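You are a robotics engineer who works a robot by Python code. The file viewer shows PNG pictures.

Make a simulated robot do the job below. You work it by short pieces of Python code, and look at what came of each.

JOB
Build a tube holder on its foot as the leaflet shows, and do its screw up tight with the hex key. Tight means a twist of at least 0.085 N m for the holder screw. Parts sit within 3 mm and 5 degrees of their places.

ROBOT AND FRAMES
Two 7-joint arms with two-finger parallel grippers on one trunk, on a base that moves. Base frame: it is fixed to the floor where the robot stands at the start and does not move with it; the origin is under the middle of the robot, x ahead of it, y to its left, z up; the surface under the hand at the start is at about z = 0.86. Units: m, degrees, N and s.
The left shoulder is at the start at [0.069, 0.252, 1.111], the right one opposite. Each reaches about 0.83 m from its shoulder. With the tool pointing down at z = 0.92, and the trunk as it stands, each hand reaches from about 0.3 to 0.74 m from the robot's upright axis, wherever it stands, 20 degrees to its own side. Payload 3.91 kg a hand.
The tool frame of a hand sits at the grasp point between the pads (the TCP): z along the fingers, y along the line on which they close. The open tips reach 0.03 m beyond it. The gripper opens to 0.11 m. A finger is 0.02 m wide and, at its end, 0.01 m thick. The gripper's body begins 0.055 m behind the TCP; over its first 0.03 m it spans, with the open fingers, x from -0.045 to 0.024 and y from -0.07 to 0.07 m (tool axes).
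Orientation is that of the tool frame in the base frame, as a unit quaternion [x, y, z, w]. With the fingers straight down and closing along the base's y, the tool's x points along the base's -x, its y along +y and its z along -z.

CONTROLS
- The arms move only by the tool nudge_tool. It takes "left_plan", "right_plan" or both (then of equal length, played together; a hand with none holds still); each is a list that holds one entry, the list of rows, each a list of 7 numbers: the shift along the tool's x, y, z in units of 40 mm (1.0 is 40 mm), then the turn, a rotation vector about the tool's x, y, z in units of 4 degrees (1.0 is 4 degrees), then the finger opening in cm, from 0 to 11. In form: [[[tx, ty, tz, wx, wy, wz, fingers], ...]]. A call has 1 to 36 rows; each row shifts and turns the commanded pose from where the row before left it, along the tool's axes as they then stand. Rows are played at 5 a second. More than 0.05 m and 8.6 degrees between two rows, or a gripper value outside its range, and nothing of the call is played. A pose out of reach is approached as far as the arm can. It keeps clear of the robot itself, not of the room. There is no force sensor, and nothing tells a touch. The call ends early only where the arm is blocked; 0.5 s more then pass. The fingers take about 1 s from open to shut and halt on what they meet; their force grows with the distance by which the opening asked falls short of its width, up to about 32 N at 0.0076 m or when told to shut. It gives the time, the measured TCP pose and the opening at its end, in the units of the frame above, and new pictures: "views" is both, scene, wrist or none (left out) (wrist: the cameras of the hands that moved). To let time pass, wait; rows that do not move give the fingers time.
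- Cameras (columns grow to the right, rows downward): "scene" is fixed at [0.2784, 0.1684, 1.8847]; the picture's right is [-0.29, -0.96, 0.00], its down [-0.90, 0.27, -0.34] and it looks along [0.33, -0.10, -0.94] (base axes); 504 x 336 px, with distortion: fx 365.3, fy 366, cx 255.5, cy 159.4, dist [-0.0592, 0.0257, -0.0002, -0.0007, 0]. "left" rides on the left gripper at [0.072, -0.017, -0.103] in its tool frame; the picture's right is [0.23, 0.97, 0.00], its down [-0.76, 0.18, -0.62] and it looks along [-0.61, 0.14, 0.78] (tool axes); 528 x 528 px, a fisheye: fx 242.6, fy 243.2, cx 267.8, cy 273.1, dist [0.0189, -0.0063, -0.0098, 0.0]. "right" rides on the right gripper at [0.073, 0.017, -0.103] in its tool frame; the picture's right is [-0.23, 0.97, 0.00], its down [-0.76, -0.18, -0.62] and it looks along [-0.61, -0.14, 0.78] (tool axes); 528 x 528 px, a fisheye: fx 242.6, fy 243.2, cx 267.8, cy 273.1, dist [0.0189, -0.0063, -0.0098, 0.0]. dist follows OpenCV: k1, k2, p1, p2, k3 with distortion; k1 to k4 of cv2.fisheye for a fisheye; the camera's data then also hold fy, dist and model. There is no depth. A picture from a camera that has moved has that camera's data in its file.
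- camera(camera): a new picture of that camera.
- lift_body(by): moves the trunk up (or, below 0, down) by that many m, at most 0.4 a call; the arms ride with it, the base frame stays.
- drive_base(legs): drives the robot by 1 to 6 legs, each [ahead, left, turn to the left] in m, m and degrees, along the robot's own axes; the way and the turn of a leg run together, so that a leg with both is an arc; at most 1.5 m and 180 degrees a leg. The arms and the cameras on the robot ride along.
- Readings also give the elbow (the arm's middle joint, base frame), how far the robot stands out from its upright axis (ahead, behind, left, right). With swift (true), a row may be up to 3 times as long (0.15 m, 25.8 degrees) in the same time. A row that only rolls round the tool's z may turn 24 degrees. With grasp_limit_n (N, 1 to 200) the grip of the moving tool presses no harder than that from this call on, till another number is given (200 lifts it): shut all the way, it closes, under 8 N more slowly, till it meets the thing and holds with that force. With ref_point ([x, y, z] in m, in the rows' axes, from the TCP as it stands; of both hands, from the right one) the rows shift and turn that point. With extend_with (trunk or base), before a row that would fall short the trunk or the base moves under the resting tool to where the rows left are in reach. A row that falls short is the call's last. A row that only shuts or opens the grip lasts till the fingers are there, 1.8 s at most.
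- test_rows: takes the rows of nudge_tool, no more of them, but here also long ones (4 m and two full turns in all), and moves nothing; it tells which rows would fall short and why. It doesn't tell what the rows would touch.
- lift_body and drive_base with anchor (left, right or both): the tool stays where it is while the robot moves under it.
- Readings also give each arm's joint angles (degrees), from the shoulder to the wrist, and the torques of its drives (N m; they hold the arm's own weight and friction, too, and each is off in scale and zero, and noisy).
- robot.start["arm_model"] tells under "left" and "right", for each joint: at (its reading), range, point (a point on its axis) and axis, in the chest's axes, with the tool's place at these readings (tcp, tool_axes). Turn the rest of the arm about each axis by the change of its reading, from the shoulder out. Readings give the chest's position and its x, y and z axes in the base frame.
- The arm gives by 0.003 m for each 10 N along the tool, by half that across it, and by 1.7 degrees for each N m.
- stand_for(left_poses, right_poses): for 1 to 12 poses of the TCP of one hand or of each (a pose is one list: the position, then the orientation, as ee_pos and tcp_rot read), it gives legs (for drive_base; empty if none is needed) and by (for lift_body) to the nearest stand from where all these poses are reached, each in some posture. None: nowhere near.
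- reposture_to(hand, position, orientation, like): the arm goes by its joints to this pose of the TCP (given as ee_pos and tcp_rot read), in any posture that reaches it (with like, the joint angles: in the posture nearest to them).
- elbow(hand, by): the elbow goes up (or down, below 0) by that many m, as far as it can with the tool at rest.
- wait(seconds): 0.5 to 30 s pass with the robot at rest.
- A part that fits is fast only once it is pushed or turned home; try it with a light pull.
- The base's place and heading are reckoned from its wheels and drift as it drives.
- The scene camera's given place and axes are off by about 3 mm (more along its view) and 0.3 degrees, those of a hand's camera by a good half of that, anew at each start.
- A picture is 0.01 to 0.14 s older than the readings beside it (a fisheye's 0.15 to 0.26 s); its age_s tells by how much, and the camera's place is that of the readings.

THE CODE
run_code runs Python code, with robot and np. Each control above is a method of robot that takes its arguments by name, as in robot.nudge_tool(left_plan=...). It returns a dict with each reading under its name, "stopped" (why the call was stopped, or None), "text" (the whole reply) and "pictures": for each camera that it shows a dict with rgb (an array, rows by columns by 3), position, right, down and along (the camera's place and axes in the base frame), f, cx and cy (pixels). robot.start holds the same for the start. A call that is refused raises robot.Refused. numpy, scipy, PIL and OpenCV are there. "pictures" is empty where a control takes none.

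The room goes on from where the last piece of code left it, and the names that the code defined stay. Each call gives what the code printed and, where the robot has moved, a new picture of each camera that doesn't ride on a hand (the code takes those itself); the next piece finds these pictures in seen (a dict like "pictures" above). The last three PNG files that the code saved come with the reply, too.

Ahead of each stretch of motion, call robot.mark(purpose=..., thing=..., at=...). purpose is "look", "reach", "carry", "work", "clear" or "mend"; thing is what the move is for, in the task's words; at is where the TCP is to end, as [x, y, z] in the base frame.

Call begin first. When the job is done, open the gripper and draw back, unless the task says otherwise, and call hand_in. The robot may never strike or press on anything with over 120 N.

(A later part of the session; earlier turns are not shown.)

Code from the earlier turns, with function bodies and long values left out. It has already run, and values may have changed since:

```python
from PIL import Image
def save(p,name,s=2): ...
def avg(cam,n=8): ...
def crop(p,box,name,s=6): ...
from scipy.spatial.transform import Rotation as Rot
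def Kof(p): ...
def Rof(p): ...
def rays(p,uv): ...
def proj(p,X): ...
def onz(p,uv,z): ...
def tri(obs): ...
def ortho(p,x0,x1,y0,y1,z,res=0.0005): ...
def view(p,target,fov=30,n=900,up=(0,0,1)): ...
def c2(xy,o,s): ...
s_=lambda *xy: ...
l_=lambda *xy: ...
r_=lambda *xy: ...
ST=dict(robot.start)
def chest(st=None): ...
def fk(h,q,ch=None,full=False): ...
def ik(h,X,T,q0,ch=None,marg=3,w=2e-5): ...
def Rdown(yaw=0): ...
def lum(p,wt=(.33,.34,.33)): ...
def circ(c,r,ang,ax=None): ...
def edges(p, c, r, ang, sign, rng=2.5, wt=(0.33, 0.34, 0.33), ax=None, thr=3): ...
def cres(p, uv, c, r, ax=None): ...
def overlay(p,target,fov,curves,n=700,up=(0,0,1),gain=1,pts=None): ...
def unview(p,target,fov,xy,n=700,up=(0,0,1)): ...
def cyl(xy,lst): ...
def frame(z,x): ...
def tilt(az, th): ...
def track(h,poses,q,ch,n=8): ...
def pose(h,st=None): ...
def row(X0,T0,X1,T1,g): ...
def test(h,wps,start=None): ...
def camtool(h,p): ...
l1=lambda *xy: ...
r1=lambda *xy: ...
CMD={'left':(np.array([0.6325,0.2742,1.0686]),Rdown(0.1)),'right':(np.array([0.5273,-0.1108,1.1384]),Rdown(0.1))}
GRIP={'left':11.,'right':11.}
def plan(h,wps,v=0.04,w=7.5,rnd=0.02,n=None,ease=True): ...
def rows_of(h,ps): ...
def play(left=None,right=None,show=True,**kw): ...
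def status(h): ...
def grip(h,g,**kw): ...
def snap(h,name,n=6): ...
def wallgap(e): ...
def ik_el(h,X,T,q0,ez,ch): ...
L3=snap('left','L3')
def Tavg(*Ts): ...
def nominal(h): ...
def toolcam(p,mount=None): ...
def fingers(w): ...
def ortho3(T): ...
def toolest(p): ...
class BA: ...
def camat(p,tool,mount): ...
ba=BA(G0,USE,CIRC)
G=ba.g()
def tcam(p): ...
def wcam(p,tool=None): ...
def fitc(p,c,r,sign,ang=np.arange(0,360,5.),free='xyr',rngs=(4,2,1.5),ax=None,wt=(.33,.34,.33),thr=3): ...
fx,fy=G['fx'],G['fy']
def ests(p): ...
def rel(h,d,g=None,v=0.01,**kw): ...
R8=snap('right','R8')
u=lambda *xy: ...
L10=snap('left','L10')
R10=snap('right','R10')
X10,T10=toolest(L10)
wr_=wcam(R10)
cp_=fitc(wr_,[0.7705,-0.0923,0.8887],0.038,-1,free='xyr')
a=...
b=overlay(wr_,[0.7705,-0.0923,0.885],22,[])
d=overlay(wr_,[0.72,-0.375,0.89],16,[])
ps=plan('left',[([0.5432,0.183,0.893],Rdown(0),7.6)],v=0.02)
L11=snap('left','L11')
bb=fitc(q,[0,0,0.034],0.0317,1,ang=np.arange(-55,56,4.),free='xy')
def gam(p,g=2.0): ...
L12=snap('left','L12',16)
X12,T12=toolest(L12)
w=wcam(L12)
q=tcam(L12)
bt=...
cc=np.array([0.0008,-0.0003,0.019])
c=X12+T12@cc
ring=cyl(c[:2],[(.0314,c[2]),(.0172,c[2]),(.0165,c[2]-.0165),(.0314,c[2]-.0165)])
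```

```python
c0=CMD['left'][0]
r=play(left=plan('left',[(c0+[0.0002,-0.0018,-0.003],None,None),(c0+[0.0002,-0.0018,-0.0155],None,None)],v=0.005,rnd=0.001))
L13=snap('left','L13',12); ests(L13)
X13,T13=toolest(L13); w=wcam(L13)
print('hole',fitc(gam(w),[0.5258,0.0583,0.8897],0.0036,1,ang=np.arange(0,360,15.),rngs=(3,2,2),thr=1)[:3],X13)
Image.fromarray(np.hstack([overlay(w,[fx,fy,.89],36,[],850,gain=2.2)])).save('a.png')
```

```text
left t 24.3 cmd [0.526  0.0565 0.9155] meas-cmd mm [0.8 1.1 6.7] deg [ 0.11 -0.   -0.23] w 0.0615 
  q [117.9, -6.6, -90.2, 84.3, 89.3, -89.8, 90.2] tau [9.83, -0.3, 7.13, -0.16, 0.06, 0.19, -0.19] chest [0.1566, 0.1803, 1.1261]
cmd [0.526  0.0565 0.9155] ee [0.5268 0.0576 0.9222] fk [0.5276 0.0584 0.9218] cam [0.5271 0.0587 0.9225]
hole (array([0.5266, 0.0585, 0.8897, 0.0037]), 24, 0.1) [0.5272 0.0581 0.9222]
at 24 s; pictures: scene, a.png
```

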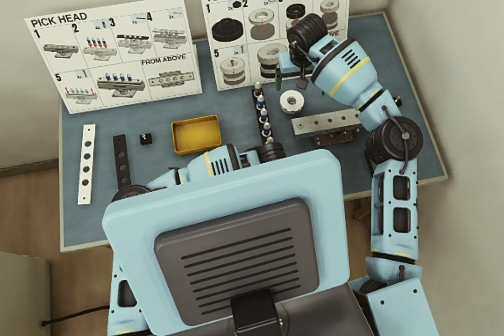

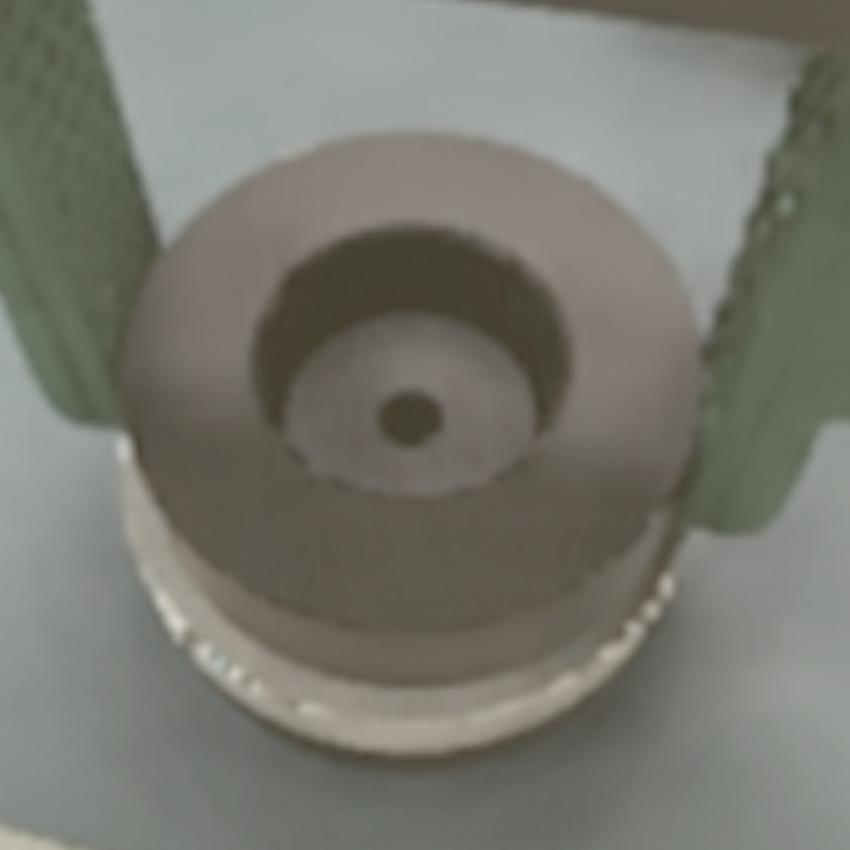

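```python
def release(h,unload,g,wps,v=0.04,**kw):
    c0,T0=CMD[h]; g0=GRIP[h]; ps=[]
    if unload: ps.append((c0+[0,0,unload],T0,g0))
    ps.append((c0+[0,0,unload],T0,g))
    CMD[h]=(ps[-1][0],T0); GRIP[h]=g
    ps+=plan(h,wps,v=v,**kw); CMD[h]=(c0,T0); GRIP[h]=g0
    return ps
robot.mark(purpose='clear',thing='black ring on the foot',at=[0.55,0.10,0.985])
c0=CMD['left'][0]
play(left=release('left',0.004,7.8,[(c0+[0,0,0.04],None,None),([0.55,0.10,0.985],None,7.0)]))
L14=snap('left','L14')
robot.mark(purpose='reach',thing='white cap of the tube holder',at=[0.772,-0.092,0.906])
X,T=toolest(R10); CMD['right']=(X+(CMD['right'][0]-R10['cmd'][0]),CMD['right'][1])
pl=plan('left',[([0.76,0.345,0.985],Rdown(-7),3.5),([0.782,0.366,0.945],None,3.0)],v=0.04)
pr=plan('right',[([0.772,-0.0922,0.96],None,9.4),([0.772,-0.0922,0.906],None,9.0)],v=0.025)
play(left=pl,right=pr)
R15=snap('right','R15'); L15=snap('left','L15'); ests(R15); ests(L15); save(R15,'right.png'); save(L15,'left.png')
print(fitc(tcam(R15),[0,0,0.0175],0.0372,-1,free='xyz')[:3])
```

```text
left t 26.5 cmd [0.55  0.1   0.985] meas-cmd mm [-0.1  2.3  3.2] deg [-0.   -0.11 -0.23] w 0.0694 
  q [122.5, 0.4, -84.1, 87.4, 93.6, -96.0, 86.8] tau [12.44, 0.1, 11.02, -0.69, 0.08, -0.03, -0.27] chest [0.1571, 0.1801, 1.1259]
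left t 29.5 cmd [0.782 0.366 0.945] meas-cmd mm [0.3 0.1 2.1] deg [-0.36 -0.21 -0.34] w 0.0294 
  q [118.9, 15.5, -85.9, 45.6, 87.4, -93.1, 22.4] tau [16.0, 0.31, 7.54, -0.44, 0.14, 0.07, -0.09] chest [0.1571, 0.1797, 1.1265]
right t 29.5 cmd [ 0.772  -0.0922  0.906 ] meas-cmd mm [-3.2  0.7  0.3] deg [-0.01 -0.23 -0.22] w 0.0905 
  q [115.9, 28.9, -88.5, 56.1, -92.1, 88.8, -145.3] tau [25.01, 0.64, 9.57, -0.66, 0.16, 0.0, 0.03] chest [0.1571, 0.1797, 1.1265]
cmd [ 0.772  -0.0922  0.906 ] ee [ 0.7688 -0.0915  0.9063] fk [ 0.7689 -0.0901  0.9069] cam [ 0.7688 -0.0922  0.9059]
cmd [0.782 0.366 0.945] ee [0.7823 0.3661 0.9471] fk [0.7833 0.3669 0.9473] cam [0.7826 0.3657 0.947 ]
(array([-0.0003,  0.0003,  0.0155,  0.0372]), 36, 0.32)
at 29 s; pictures: scene, right.png, left.png
```

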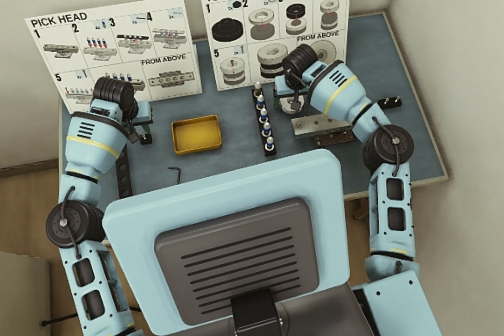

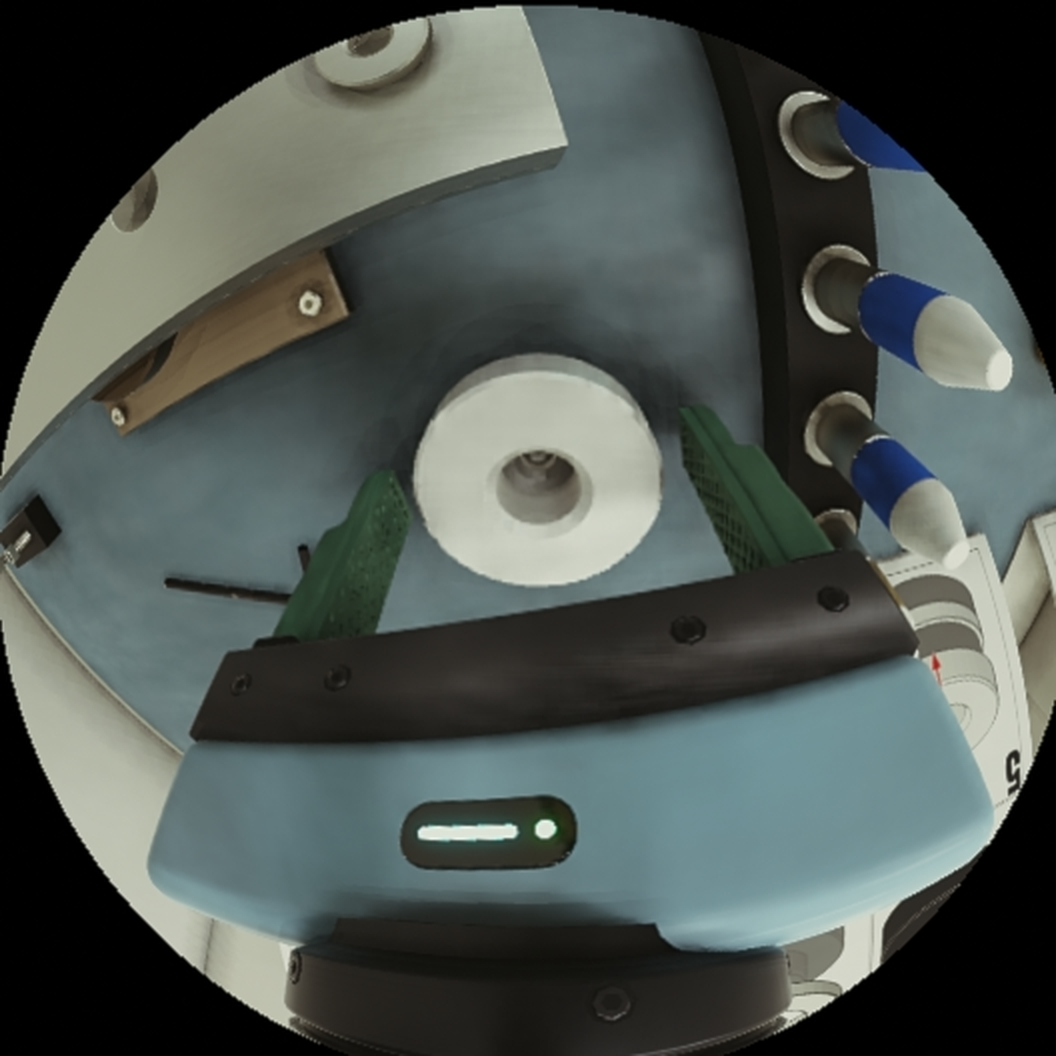

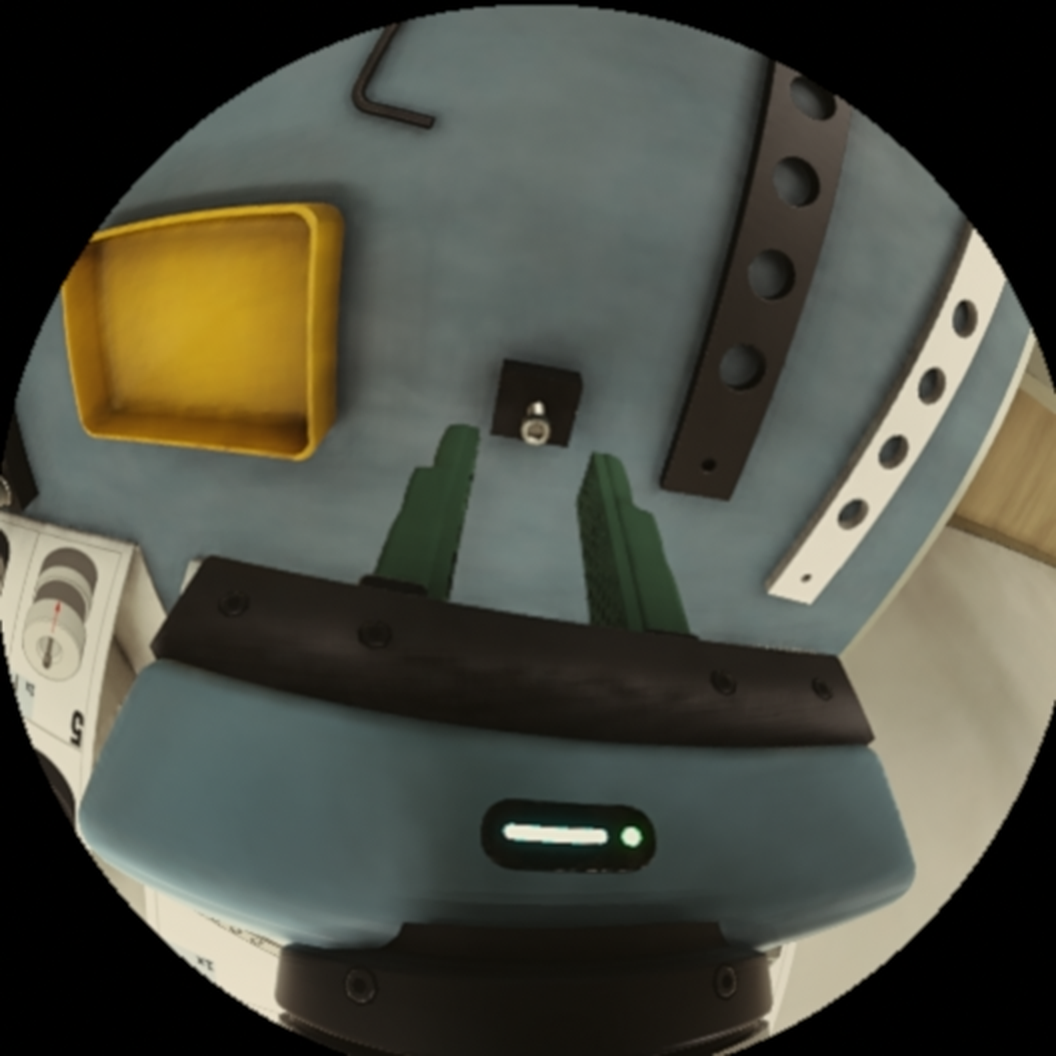

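```python
grip('right',0.0,grasp_limit_n=25)
R16=snap('right','R16',12); q=tcam(R16); L15=snap('left','L15',12)
far=np.arange(100,261,4.)
print(fitc(q,[0,0,0.0165],0.0372,-1,ang=far,free='xyr')[:3]); print(fitc(q,[0,0,0.0165],0.012,1,free='xyr',thr=1.5)[:3])
def stretch(im,lo=1,hi=99.5):
    a,b=np.percentile(im,[lo,hi]); return (np.clip((im-a)/(b-a),0,1)*255).astype(np.uint8)
a=overlay(q,[0,0,0.022],42,[],800,up=(0,0,-1)); b=stretch(overlay(q,[0,0,0.022],16,[],800,up=(0,0,-1)))
c=overlay(wcam(L15),[0.783,0.366,0.882],14,[],800); d=overlay(wcam(L15),[0.93,0.08,0.935],24,[],800)
Image.fromarray(np.vstack([np.hstack([a,b]),np.hstack([c,d])])).save('a.png')
```

```text
right t 30.2 cmd [ 0.772  -0.0922  0.906 ] meas-cmd mm [-3.2  0.6  0.3] deg [-0.01 -0.23 -0.22] w 0.073 
  q [115.9, 28.9, -88.5, 56.1, -92.2, 88.8, -145.3] tau [25.57, 0.78, 9.21, 0.05, 0.06, 0.02, -0.1] chest [0.1571, 0.1797, 1.1265]
(array([-0.0023,  0.0002,  0.0165,  0.0364]), 40, 0.16)
(array([-0.0008,  0.0003,  0.0165,  0.0123]), 72, 0.1)
at 30 s; pictures: scene, a.png
```

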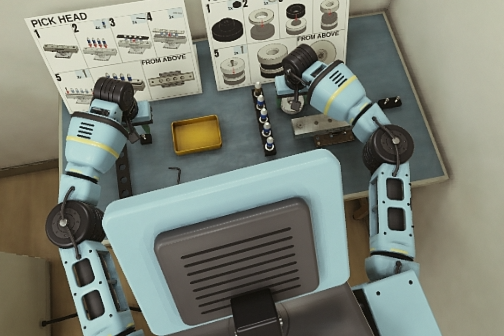

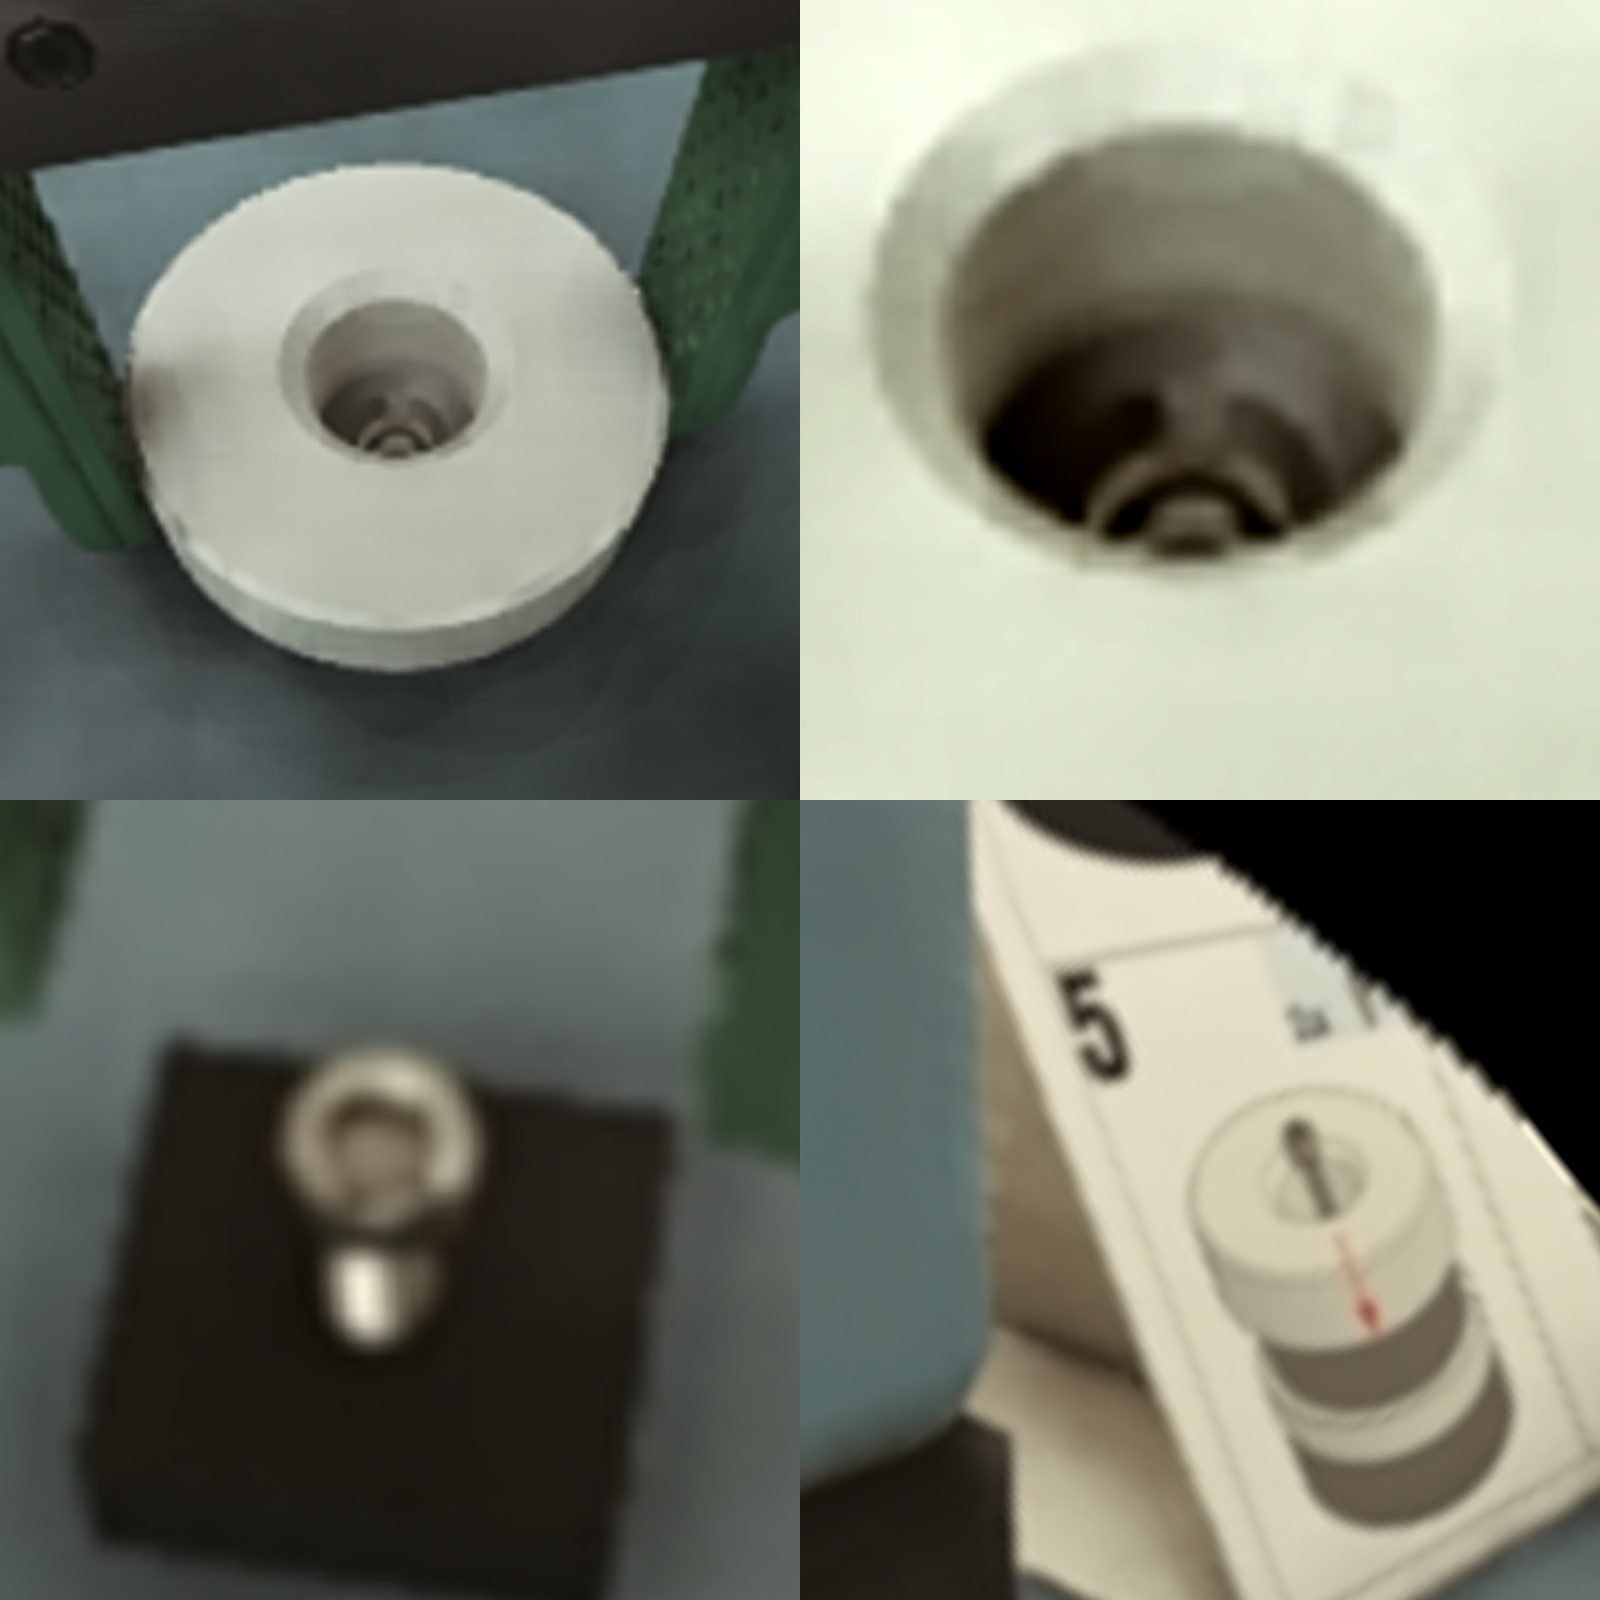

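```python
w=wcam(L14); print('hole L14',fitc(gam(w),[0.5258,0.0583,0.8897],0.0036,1,ang=np.arange(0,360,15.),rngs=(3,2,2),thr=1)[:3],'white',fitc(w,[0.5258,0.0583,0.8843],0.0345,-1,free='xyr')[:3])
X,T=toolest(R16); off=CMD['right'][0]-X; print(off)
robot.mark(purpose='carry',thing='white cap onto the foot',at=[0.526,0.058,0.939])
c0=CMD['right'][0]
play(right=plan('right',[(c0+[0,0,0.105],None,None),([0.60,0.015,1.02],Rdown(0),None),([0.53,0.056,1.0],None,None),([0.5255,0.0585,0.961],None,None)],v=0.035,rnd=0.025))
R17=snap('right','R17',12); ests(R17); save(R17,'right.png')
Image.fromarray(overlay(w,[fx,fy,.89],26,[],850,gain=2.0)).save('a.png')
```

```text
hole L14 (array([0.5268, 0.0588, 0.8897, 0.0036]), 24, 0.09) white (array([0.5258, 0.0591, 0.8843, 0.0348]), 36, 0.19)
[ 0.0031 -0.0008 -0.0003]
right t 33.4 cmd [0.5255 0.0585 0.961 ] meas-cmd mm [ 0.3  0.7 -0.8] deg [-0.23  0.    0.  ] w 0.073 
  q [120.8, 35.9, -86.0, 119.6, -85.9, 94.0, -95.7] tau [18.6, 0.72, 11.71, -0.7, 0.31, -0.07, -0.14] chest [0.1572, 0.1807, 1.1242]
cmd [0.5255 0.0585 0.961 ] ee [0.5258 0.0592 0.9602] fk [0.5245 0.0602 0.9595] cam [0.5243 0.0587 0.96  ]
at 33 s; pictures: scene, right.png, a.png
```

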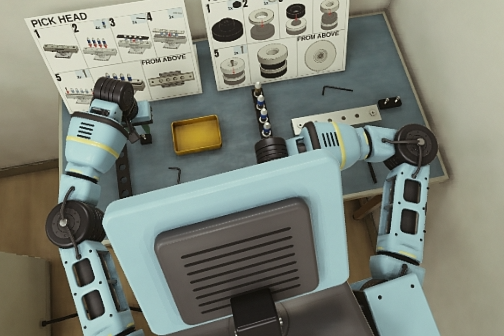

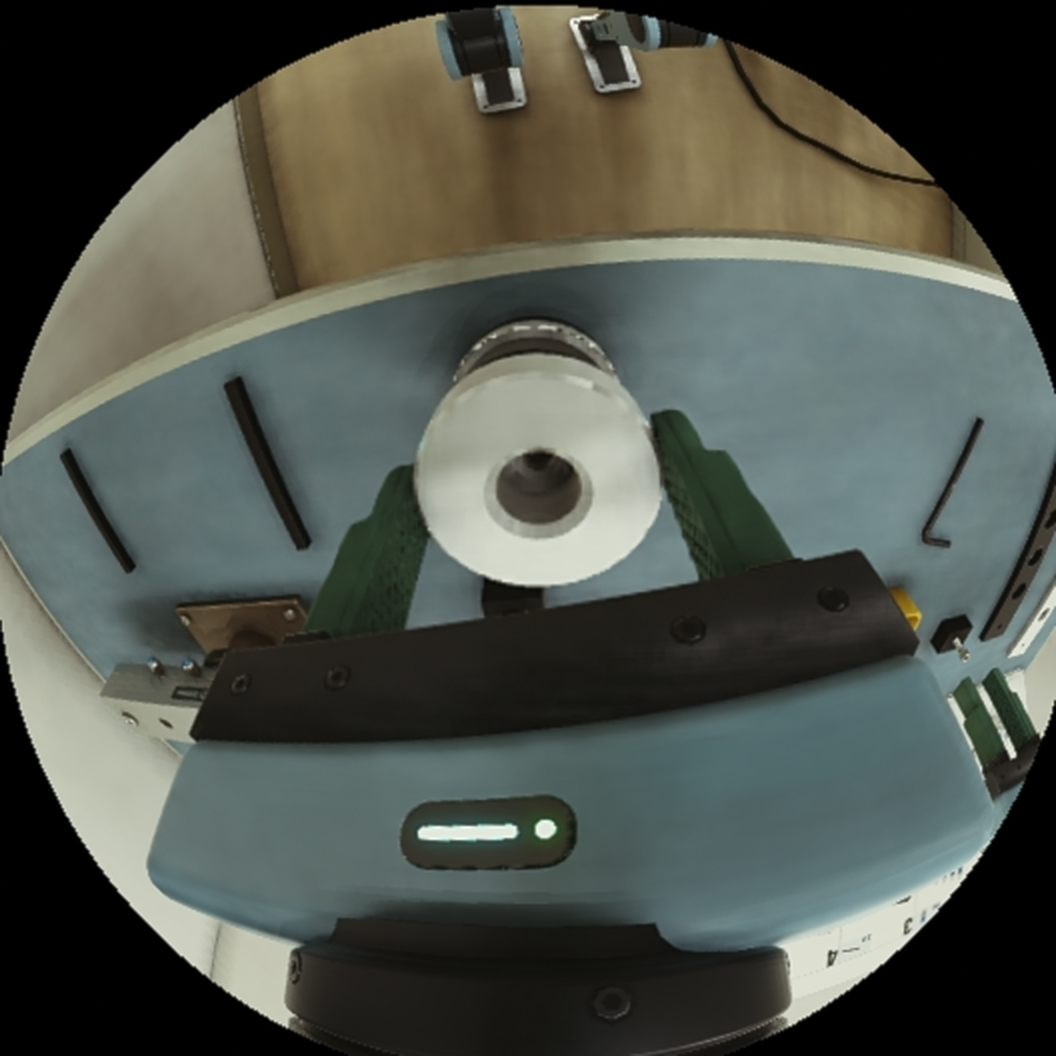

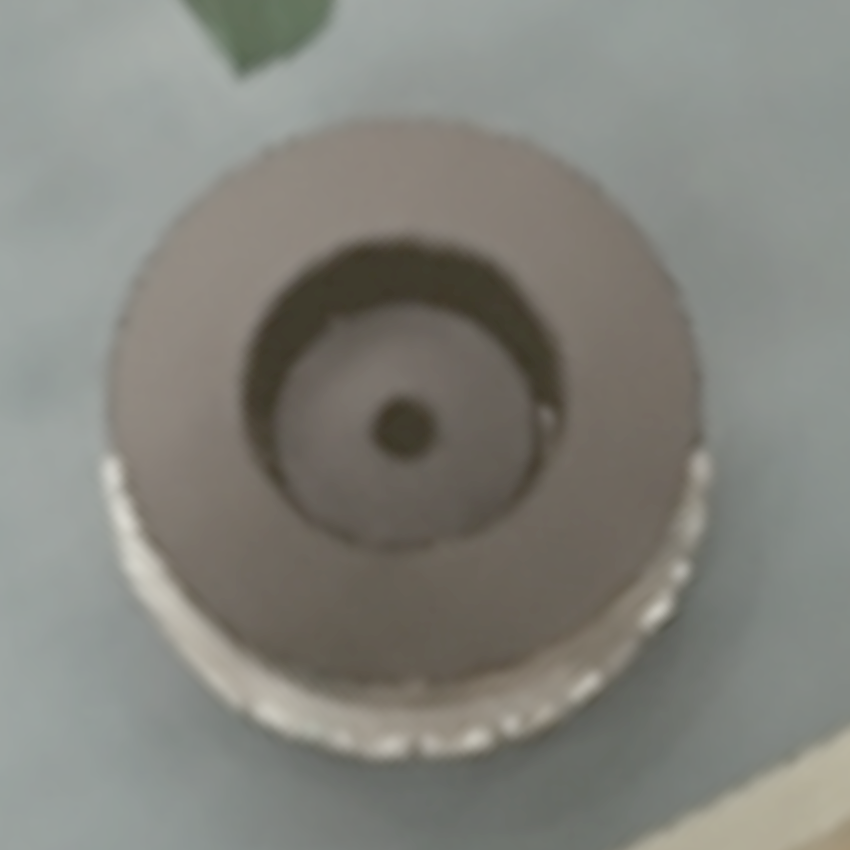

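```python
X17,T17=toolest(R17); w=wcam(R17); q=tcam(R17)
for z in (0.0155,0.017,0.0185):
    print(z,'outer',fitc(q,[-0.001,0,z],0.0372,-1,ang=far,free='xy')[:3],'chamfer',fitc(q,[-0.001,0,z],0.0158,1,free='xyr',rngs=(2,1.5),thr=1.5)[:3],'bore',fitc(q,[-0.001,0,z+.003],0.0123,1,free='xyr',thr=1.5)[:3])
near=np.arange(125,236,3.)
print('white lower',fitc(w,[0.5258,0.0585,0.8745],0.0345,-1,ang=near,free='xy',rngs=(2,1.5))[:3])
print('black lower',fitc(w,[0.5258,0.0585,0.8845],0.0314,1,ang=np.arange(135,226,3.),free='xy',rngs=(2,1.5))[:3])
w8=wcam(R8); print('R8 white lower',fitc(w8,[0.5258,0.0585,0.8745],0.0345,-1,ang=near,free='xy',rngs=(2,1.5))[:3])
print(X17)
c=X17+T17@[-0.001,0.0003,0.017]
st=cyl((0.5258,0.0585),[(.0345,.8745),(.0345,.8843),(.0314,.8843),(.034,.857)])+cyl(c[:2],[(.0372,c[2]),(.0372,c[2]-.017),(.0158,c[2]),(.0123,c[2]-.003)])
Image.fromarray(np.hstack([overlay(w,[fx,fy,.925],42,st,1000,gain=1.3)])).save('a.png')
```

```text
0.0155 outer (array([-0.0004,  0.0002,  0.0155,  0.0372]), 41, 0.29) chamfer (array([-0.0023, -0.0001,  0.0155,  0.0158]), 58, 0.07) bore (array([-0.0021,  0.    ,  0.0185,  0.0125]), 72, 0.1)
0.017 outer (array([-0.0019,  0.    ,  0.017 ,  0.0372]), 40, 0.19) chamfer (array([-0.0032, -0.0003,  0.017 ,  0.016 ]), 57, 0.08) bore (array([-0.003 , -0.0002,  0.02  ,  0.0127]), 72, 0.1)
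0.0185 outer (array([-0.0034, -0.0002,  0.0185,  0.0372]), 40, 0.1) chamfer (array([-0.0042, -0.0005,  0.0185,  0.0162]), 58, 0.08) bore (array([-0.0039, -0.0004,  0.0215,  0.0128]), 72, 0.11)
white lower (array([0.5262, 0.0583, 0.8745, 0.0345]), 32, 0.13)
black lower (array([0.5271, 0.0579, 0.8845, 0.0314]), 30, 0.11)
R8 white lower (array([0.5253, 0.058 , 0.8745, 0.0345]), 37, 0.08)
[0.5248 0.0593 0.9599]
at 33 s; pictures: a.png
```

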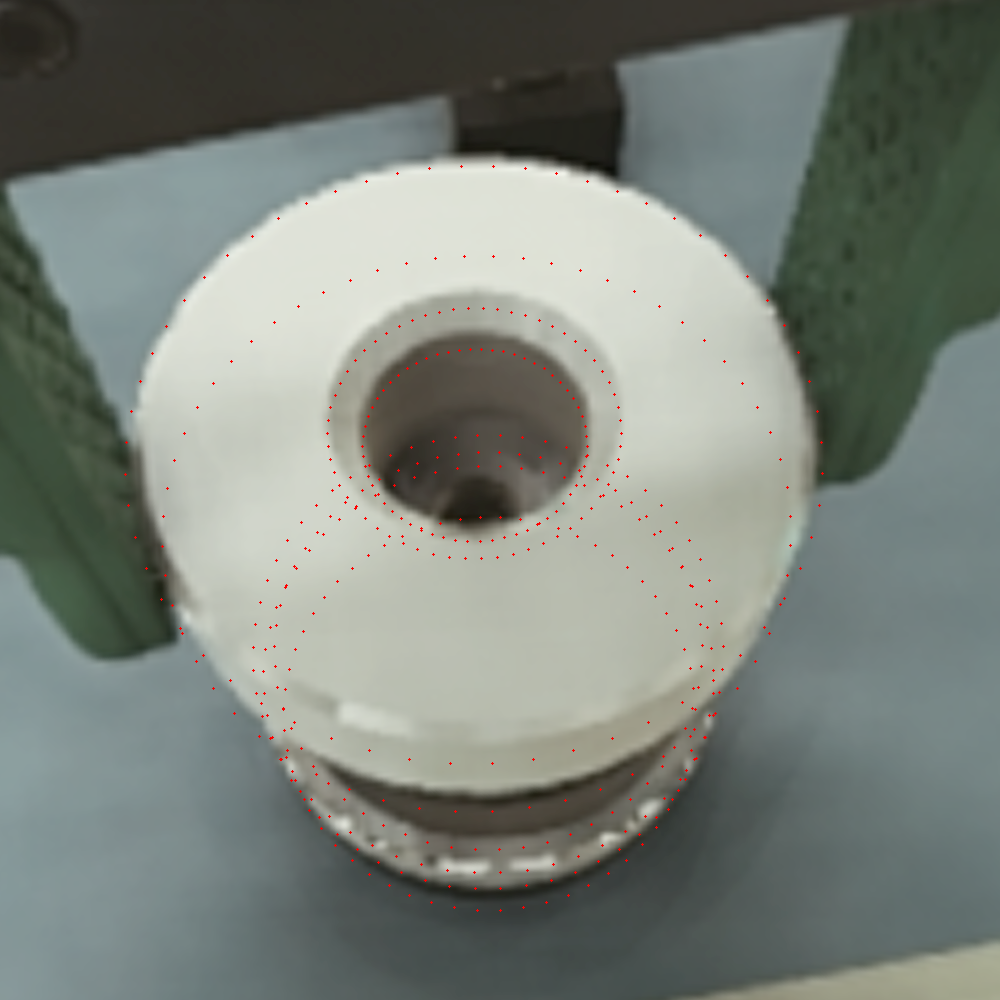

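```python
c0=CMD['right'][0]
r=play(right=plan('right',[(c0+[-0.0013,-0.0008,-0.003],None,None),(c0+[-0.0013,-0.0008,-0.0235],None,None)],v=0.005,rnd=0.001))
R18=snap('right','R18',12); ests(R18)
X18,T18=toolest(R18); w=wcam(R18); q=tcam(R18)
ch_=fitc(q,[-0.003,0,0.017],0.016,1,free='xyr',rngs=(2,1.5),thr=1.5); print(ch_[:3], X18+T18@ch_[0][:3])
print('white lower',fitc(w,[0.5258,0.0585,0.8745],0.0345,-1,ang=np.arange(140,221,3.),free='xy',rngs=(2,1.5))[:3])
Image.fromarray(np.hstack([overlay(w,[fx,fy,.91],42,[],1000,gain=1.3)])).save('a.png')
```

```text
right t 35.0 cmd [0.5242 0.0577 0.9375] meas-cmd mm [-1.4  1.3  2.8] deg [-0.23  0.    0.  ] w 0.073 
  q [118.6, 36.0, -87.2, 120.1, -88.7, 92.5, -95.6] tau [17.0, 0.64, 9.38, -0.9, -0.13, 0.05, -0.11] chest [0.157, 0.1807, 1.1242]
cmd [0.5242 0.0577 0.9375] ee [0.5228 0.059  0.9403] fk [0.5235 0.0611 0.9396] cam [0.524  0.0599 0.9397]
(array([-0.0032, -0.0003,  0.017 ,  0.016 ]), 59, 0.1) [0.5267 0.0597 0.9229]
white lower (array([0.5263, 0.0588, 0.8745, 0.0345]), 27, 0.1)
at 35 s; pictures: scene, a.png
```

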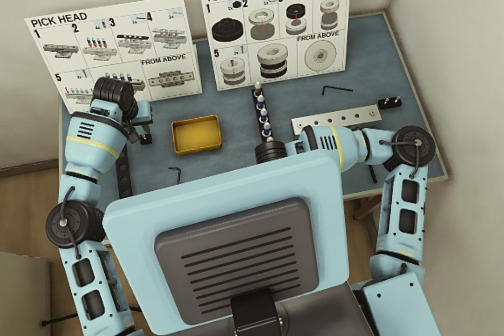

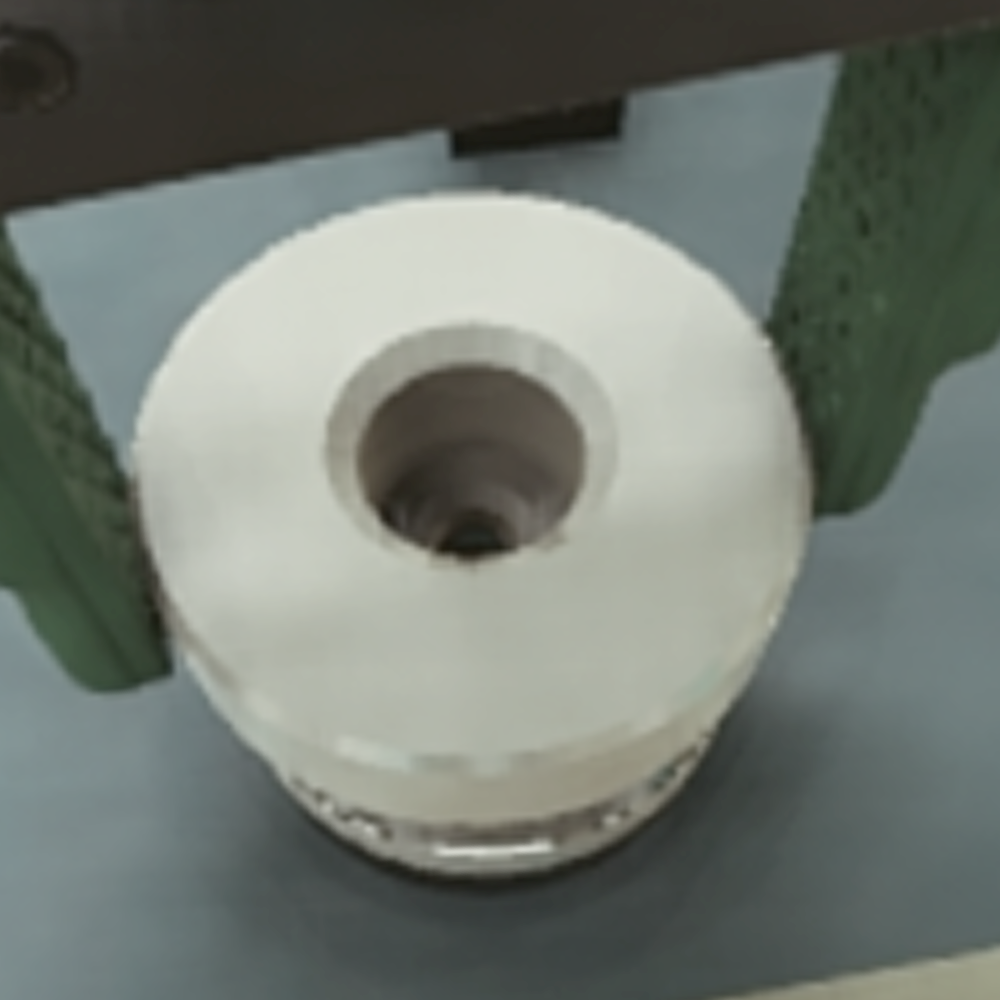

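```python
c0,T0=CMD['right']
r=play(right=[(c0+[0,-0.0004,0.003],T0,0.0),(c0+[0,-0.0013,0.003],T0,0.0)])
R19=snap('right','R19',12); ests(R19)
def capoff(p):
    X,T=toolest(p); w=wcam(p); q=tcam(p)
    ch_=fitc(q,[-0.003,0,0.017],0.016,1,free='xyr',rngs=(2,1.5),thr=1.5); c=X+T@ch_[0][:3]
    wl=fitc(w,[0.5258,0.0585,0.8745],0.0345,-1,ang=np.arange(140,221,3.),free='xy',rngs=(2,1.5))
    print('cap',c,'white lower',wl[:3],'diff mm',((c-wl[0][:3])*1000)[:2])
capoff(R18); capoff(R19)
```

```text
right t 35.7 cmd [0.5242 0.0564 0.9405] meas-cmd mm [-0.6  1.8  1.8] deg [-0.23  0.    0.  ] w 0.073 
  q [119.4, 36.3, -87.9, 120.1, -88.1, 92.1, -95.7] tau [19.48, 0.43, 11.15, -0.18, 0.22, 0.03, -0.2] chest [0.1567, 0.1787, 1.1253]
cmd [0.5242 0.0564 0.9405] ee [0.5236 0.0582 0.9423] fk [0.5233 0.0571 0.9421] cam [0.5241 0.058  0.9414]
cap [0.5267 0.0597 0.9229] white lower (array([0.5263, 0.0588, 0.8745, 0.0345]), 27, 0.1) diff mm [0.3374 0.8934]
cap [0.5269 0.0574 0.9249] white lower (array([0.5264, 0.0574, 0.8745, 0.0345]), 27, 0.11) diff mm [0.4895 0.0239]
at 36 s; pictures: scene
```

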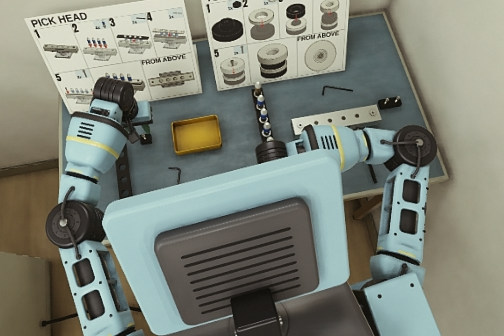

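```python
robot.mark(purpose='clear',thing='white cap on the foot',at=[0.58,-0.125,1.02])
c0=CMD['right'][0]
play(right=release('right',-0.0018,9.0,[(c0+[0,0,0.04],None,None),([0.54,0.02,1.01],None,7.0),([0.58,-0.125,1.02],None,4.0)],v=0.035))
print(ST['right_elbow'],wallgap(ST['right_elbow']))
R20=snap('right','R20',12); L20=snap('left','L20',12); ests(L20)
w=wcam(L20)
for z in (0.889,0.892,0.895): print(fitc(w,[0.783+(0.892-z)*0.46,0.3655,z],0.005,-1,ang=np.arange(-120,121,10.),free='xyr',rngs=(3,2,1.5))[:3])
wr_=wcam(R20)
print('cap',fitc(wr_,[0.5268,0.058,0.9229],0.0123,1,free='xyr',thr=1.5)[:3])
ims=[overlay(w,[0.783,0.366,0.882],14,[],600),overlay(wcam(R17),[0.783,0.366,0.882],8,[],600),overlay(ba.cam('L3'),[0.783,0.366,0.882],8,[],600),overlay(wr_,[0.526,0.058,0.9],22,[],600,gain=1.4)]
Image.fromarray(np.vstack([np.hstack(ims[:2]),np.hstack(ims[2:])])).save('a.png')
```

```text
right t 39.1 cmd [ 0.58  -0.125  1.02 ] meas-cmd mm [-1.2  0.2  0.6] deg [-0.11  0.11  0.11] w 0.0396 
  q [122.4, 59.1, -79.7, 109.7, -83.0, 102.4, -128.3] tau [16.3, -0.85, 11.19, -1.27, 0.16, 0.0, -0.14] chest [0.1553, 0.1791, 1.1309]
[0.3723, -0.3407, 1.141] 0.08485910000000002
cmd [0.782 0.366 0.945] ee [0.7823 0.366  0.9472] fk [0.7826 0.3668 0.9487] cam [0.7825 0.3656 0.9471]
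(array([0.7833, 0.3672, 0.889 , 0.0051]), 25, 0.09)
(array([0.7818, 0.367 , 0.892 , 0.005 ]), 25, 0.09)
(array([0.7805, 0.3669, 0.895 , 0.0049]), 25, 0.09)
cap (array([0.5259, 0.0554, 0.9229, 0.0124]), 72, 0.09)
at 39 s; pictures: scene, a.png
```

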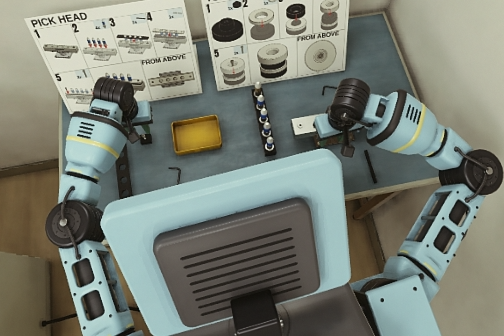

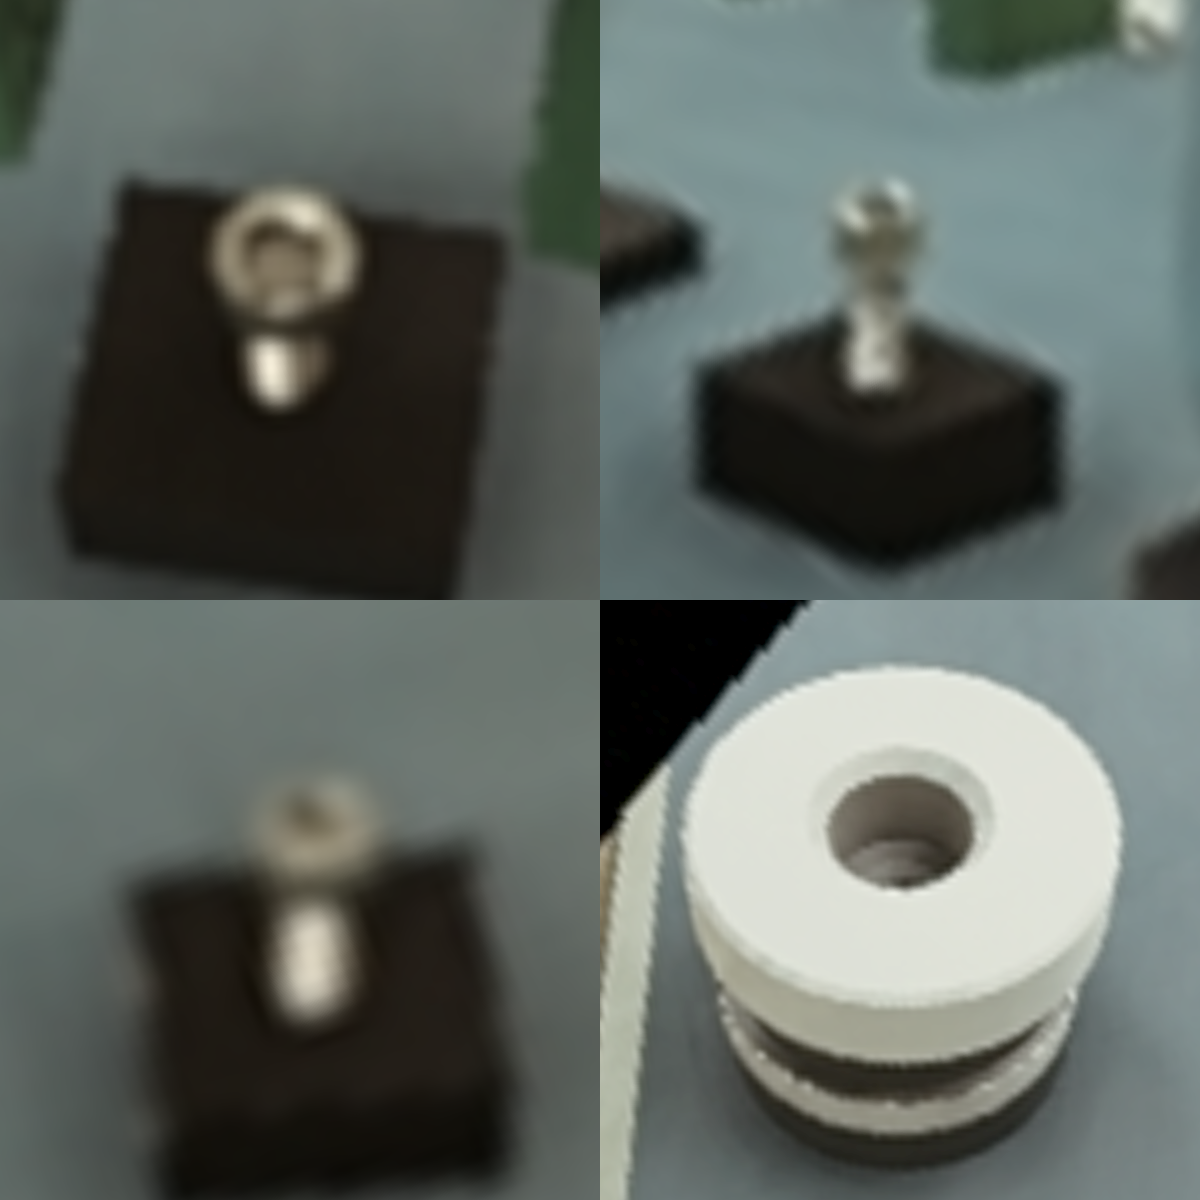

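```python
tg=[0.783,0.366,0.882]; w=wcam(L20); w17=wcam(R17); c3=ba.cam('L3')
o=[(w,proj(w,[0.7818,0.367,0.892])[0]),(w17,unview(w17,tg,8,[(276,211)],600)[0]),(c3,unview(c3,tg,8,[(316,222)],600)[0])]
print(tri(o),tri(o[:2]),tri([o[0],o[2]]))
print('block bottom corner near',tri([(w,unview(w,tg,14,[(76,553)],600)[0]),(c3,unview(c3,tg,8,[(160,630)],600)[0])]))
print('block top far-left corner',tri([(w,unview(w,tg,14,[(120,181)],600)[0]),(c3,unview(c3,tg,8,[(128,283)],600)[0])]))
print('block top far-right corner',tri([(w,unview(w,tg,14,[(506,233)],600)[0]),(c3,unview(c3,tg,8,[(482,243)],600)[0]),(w17,unview(w17,tg,8,[(466,378)],600)[0])]))
print(toolest(L20)[0],CMD['left'][0])
```

```text
(array([0.7804, 0.3662, 0.894 ]), [np.float64(0.8), np.float64(1.1), np.float64(1.3)]) (array([0.781 , 0.3672, 0.8929]), [np.float64(0.4), np.float64(0.4)]) (array([0.7787, 0.3662, 0.8977]), [np.float64(0.7), np.float64(0.7)])
block bottom corner near (array([0.7695, 0.3827, 0.8568]), [np.float64(1.1), np.float64(1.1)])
block top far-left corner (array([0.7945, 0.3803, 0.8754]), [np.float64(1.2), np.float64(1.2)])
block top far-right corner (array([0.7921, 0.3489, 0.8749]), [np.float64(1.6), np.float64(1.7), np.float64(0.6)])
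[0.7824 0.3662 0.9477] [0.782 0.366 0.945]
at 39 s; pictures: none, as the robot has not moved
```

```python
robot.mark(purpose='reach',thing='holder screw',at=[0.7812,0.3671,0.9185])
c0=CMD['left'][0]
play(left=plan('left',[(c0+[-0.0012,0.0009,-0.029],None,2.0)],v=0.015))
L21=snap('left','L21',12); ests(L21); q=tcam(L21); X21,T21=toolest(L21)
for z in (0.023,0.025,0.027): 
    f=fitc(q,[0,0,z],0.005,-1,ang=np.arange(60,301,10.),free='xyr',rngs=(3,2,1.5)); print(f[:3],X21+T21@f[0][:3])
Image.fromarray(overlay(q,[0,0,0.028],20,fingers(ST['left_gripper_width']),900,up=(0,0,-1),gain=1.3)).save('a.png')
```

```text
left t 40.7 cmd [0.7808 0.3669 0.916 ] meas-cmd mm [1.3 1.4 1.4] deg [-0.36 -0.32 -0.34] w 0.0194 
  q [117.0, 16.3, -86.1, 46.7, 86.4, -90.8, 22.8] tau [15.85, -0.66, 8.07, -0.08, 0.08, 0.04, -0.26] chest [0.1573, 0.179, 1.1208]
cmd [0.7808 0.3669 0.916 ] ee [0.7821 0.3683 0.9174] fk [0.783 0.369 0.917] cam [0.7834 0.3681 0.9176]
(array([ 0.0031, -0.0016,  0.023 ,  0.0049]), 17, 0.35) [0.7796 0.3672 0.8943]
(array([ 0.0018, -0.0013,  0.025 ,  0.0049]), 18, 0.26) [0.781  0.3673 0.8923]
(array([ 0.0006, -0.0011,  0.027 ,  0.005 ]), 18, 0.23) [0.7822 0.3674 0.8903]
at 41 s; pictures: scene, a.png
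```

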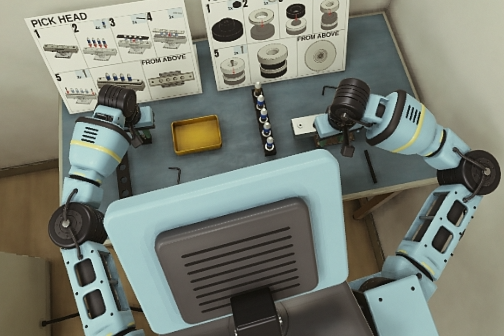

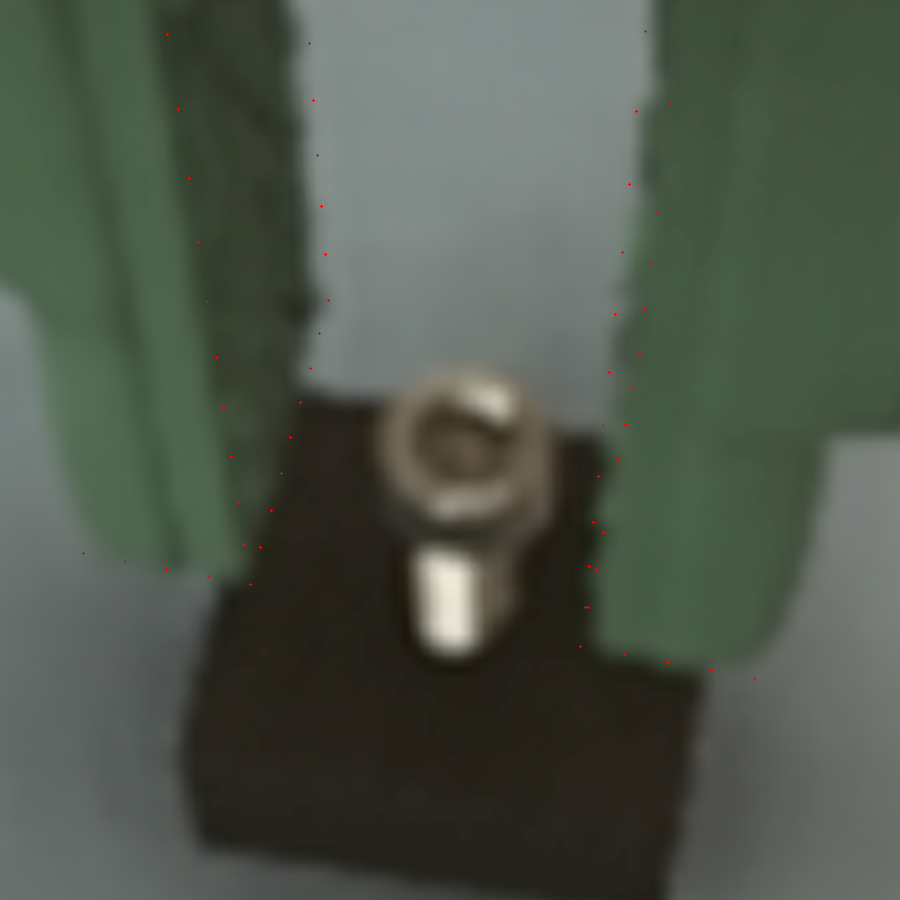

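```python
c0,T0=CMD['left']; d=T0@np.array([0.0005,-0.0012,0.0005])
play(left=[(c0+d,T0,1.9),(c0+d,T0,0.0)],grasp_limit_n=18)
L22=snap('left','L22',8); ests(L22)
q=tcam(L22); a=overlay(q,[0,0,0.033],22,[],700,up=(0,0,-1),gain=1.3)
if ST['left_gripper_width']>0.006:
    robot.mark(purpose='carry',thing='holder screw into the cap',at=[0.5265,0.058,0.955])
    c0=CMD['left'][0]
    play(left=plan('left',[(c0+[0,0,0.035],None,None)],v=0.015))
    L23=snap('left','L23',8); R23=snap('right','R23',8)
    b=overlay(tcam(L23),[0,0,0.033],22,[],700,up=(0,0,-1),gain=1.3); Image.fromarray(np.hstack([a,b])).save('a.png'); save(L23,'left.png')
```

```text
left t 41.6 cmd [0.7802 0.3658 0.9155] meas-cmd mm [2.5 1.9 1.5] deg [-0.36 -0.32 -0.34] w 0.0088 
  q [117.0, 16.2, -86.0, 46.8, 86.3, -90.8, 22.9] tau [16.35, -0.24, 7.83, 0.13, 0.15, 0.06, -0.16] chest [0.1573, 0.179, 1.1208]
cmd [0.7802 0.3658 0.9155] ee [0.7827 0.3677 0.917 ] fk [0.7829 0.3674 0.9174] cam [0.7831 0.3666 0.9181]
left t 42.9 cmd [0.7802 0.3658 0.9505] meas-cmd mm [0.7 0.9 3.8] deg [-0.36 -0.32 -0.34] w 0.0087 
  q [119.7, 16.2, -84.5, 47.0, 86.7, -94.3, 23.1] tau [16.32, -0.75, 8.06, -0.32, 0.05, 0.01, -0.16] chest [0.1573, 0.1791, 1.1208]
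at 43 s; pictures: scene, a.png, left.png
```

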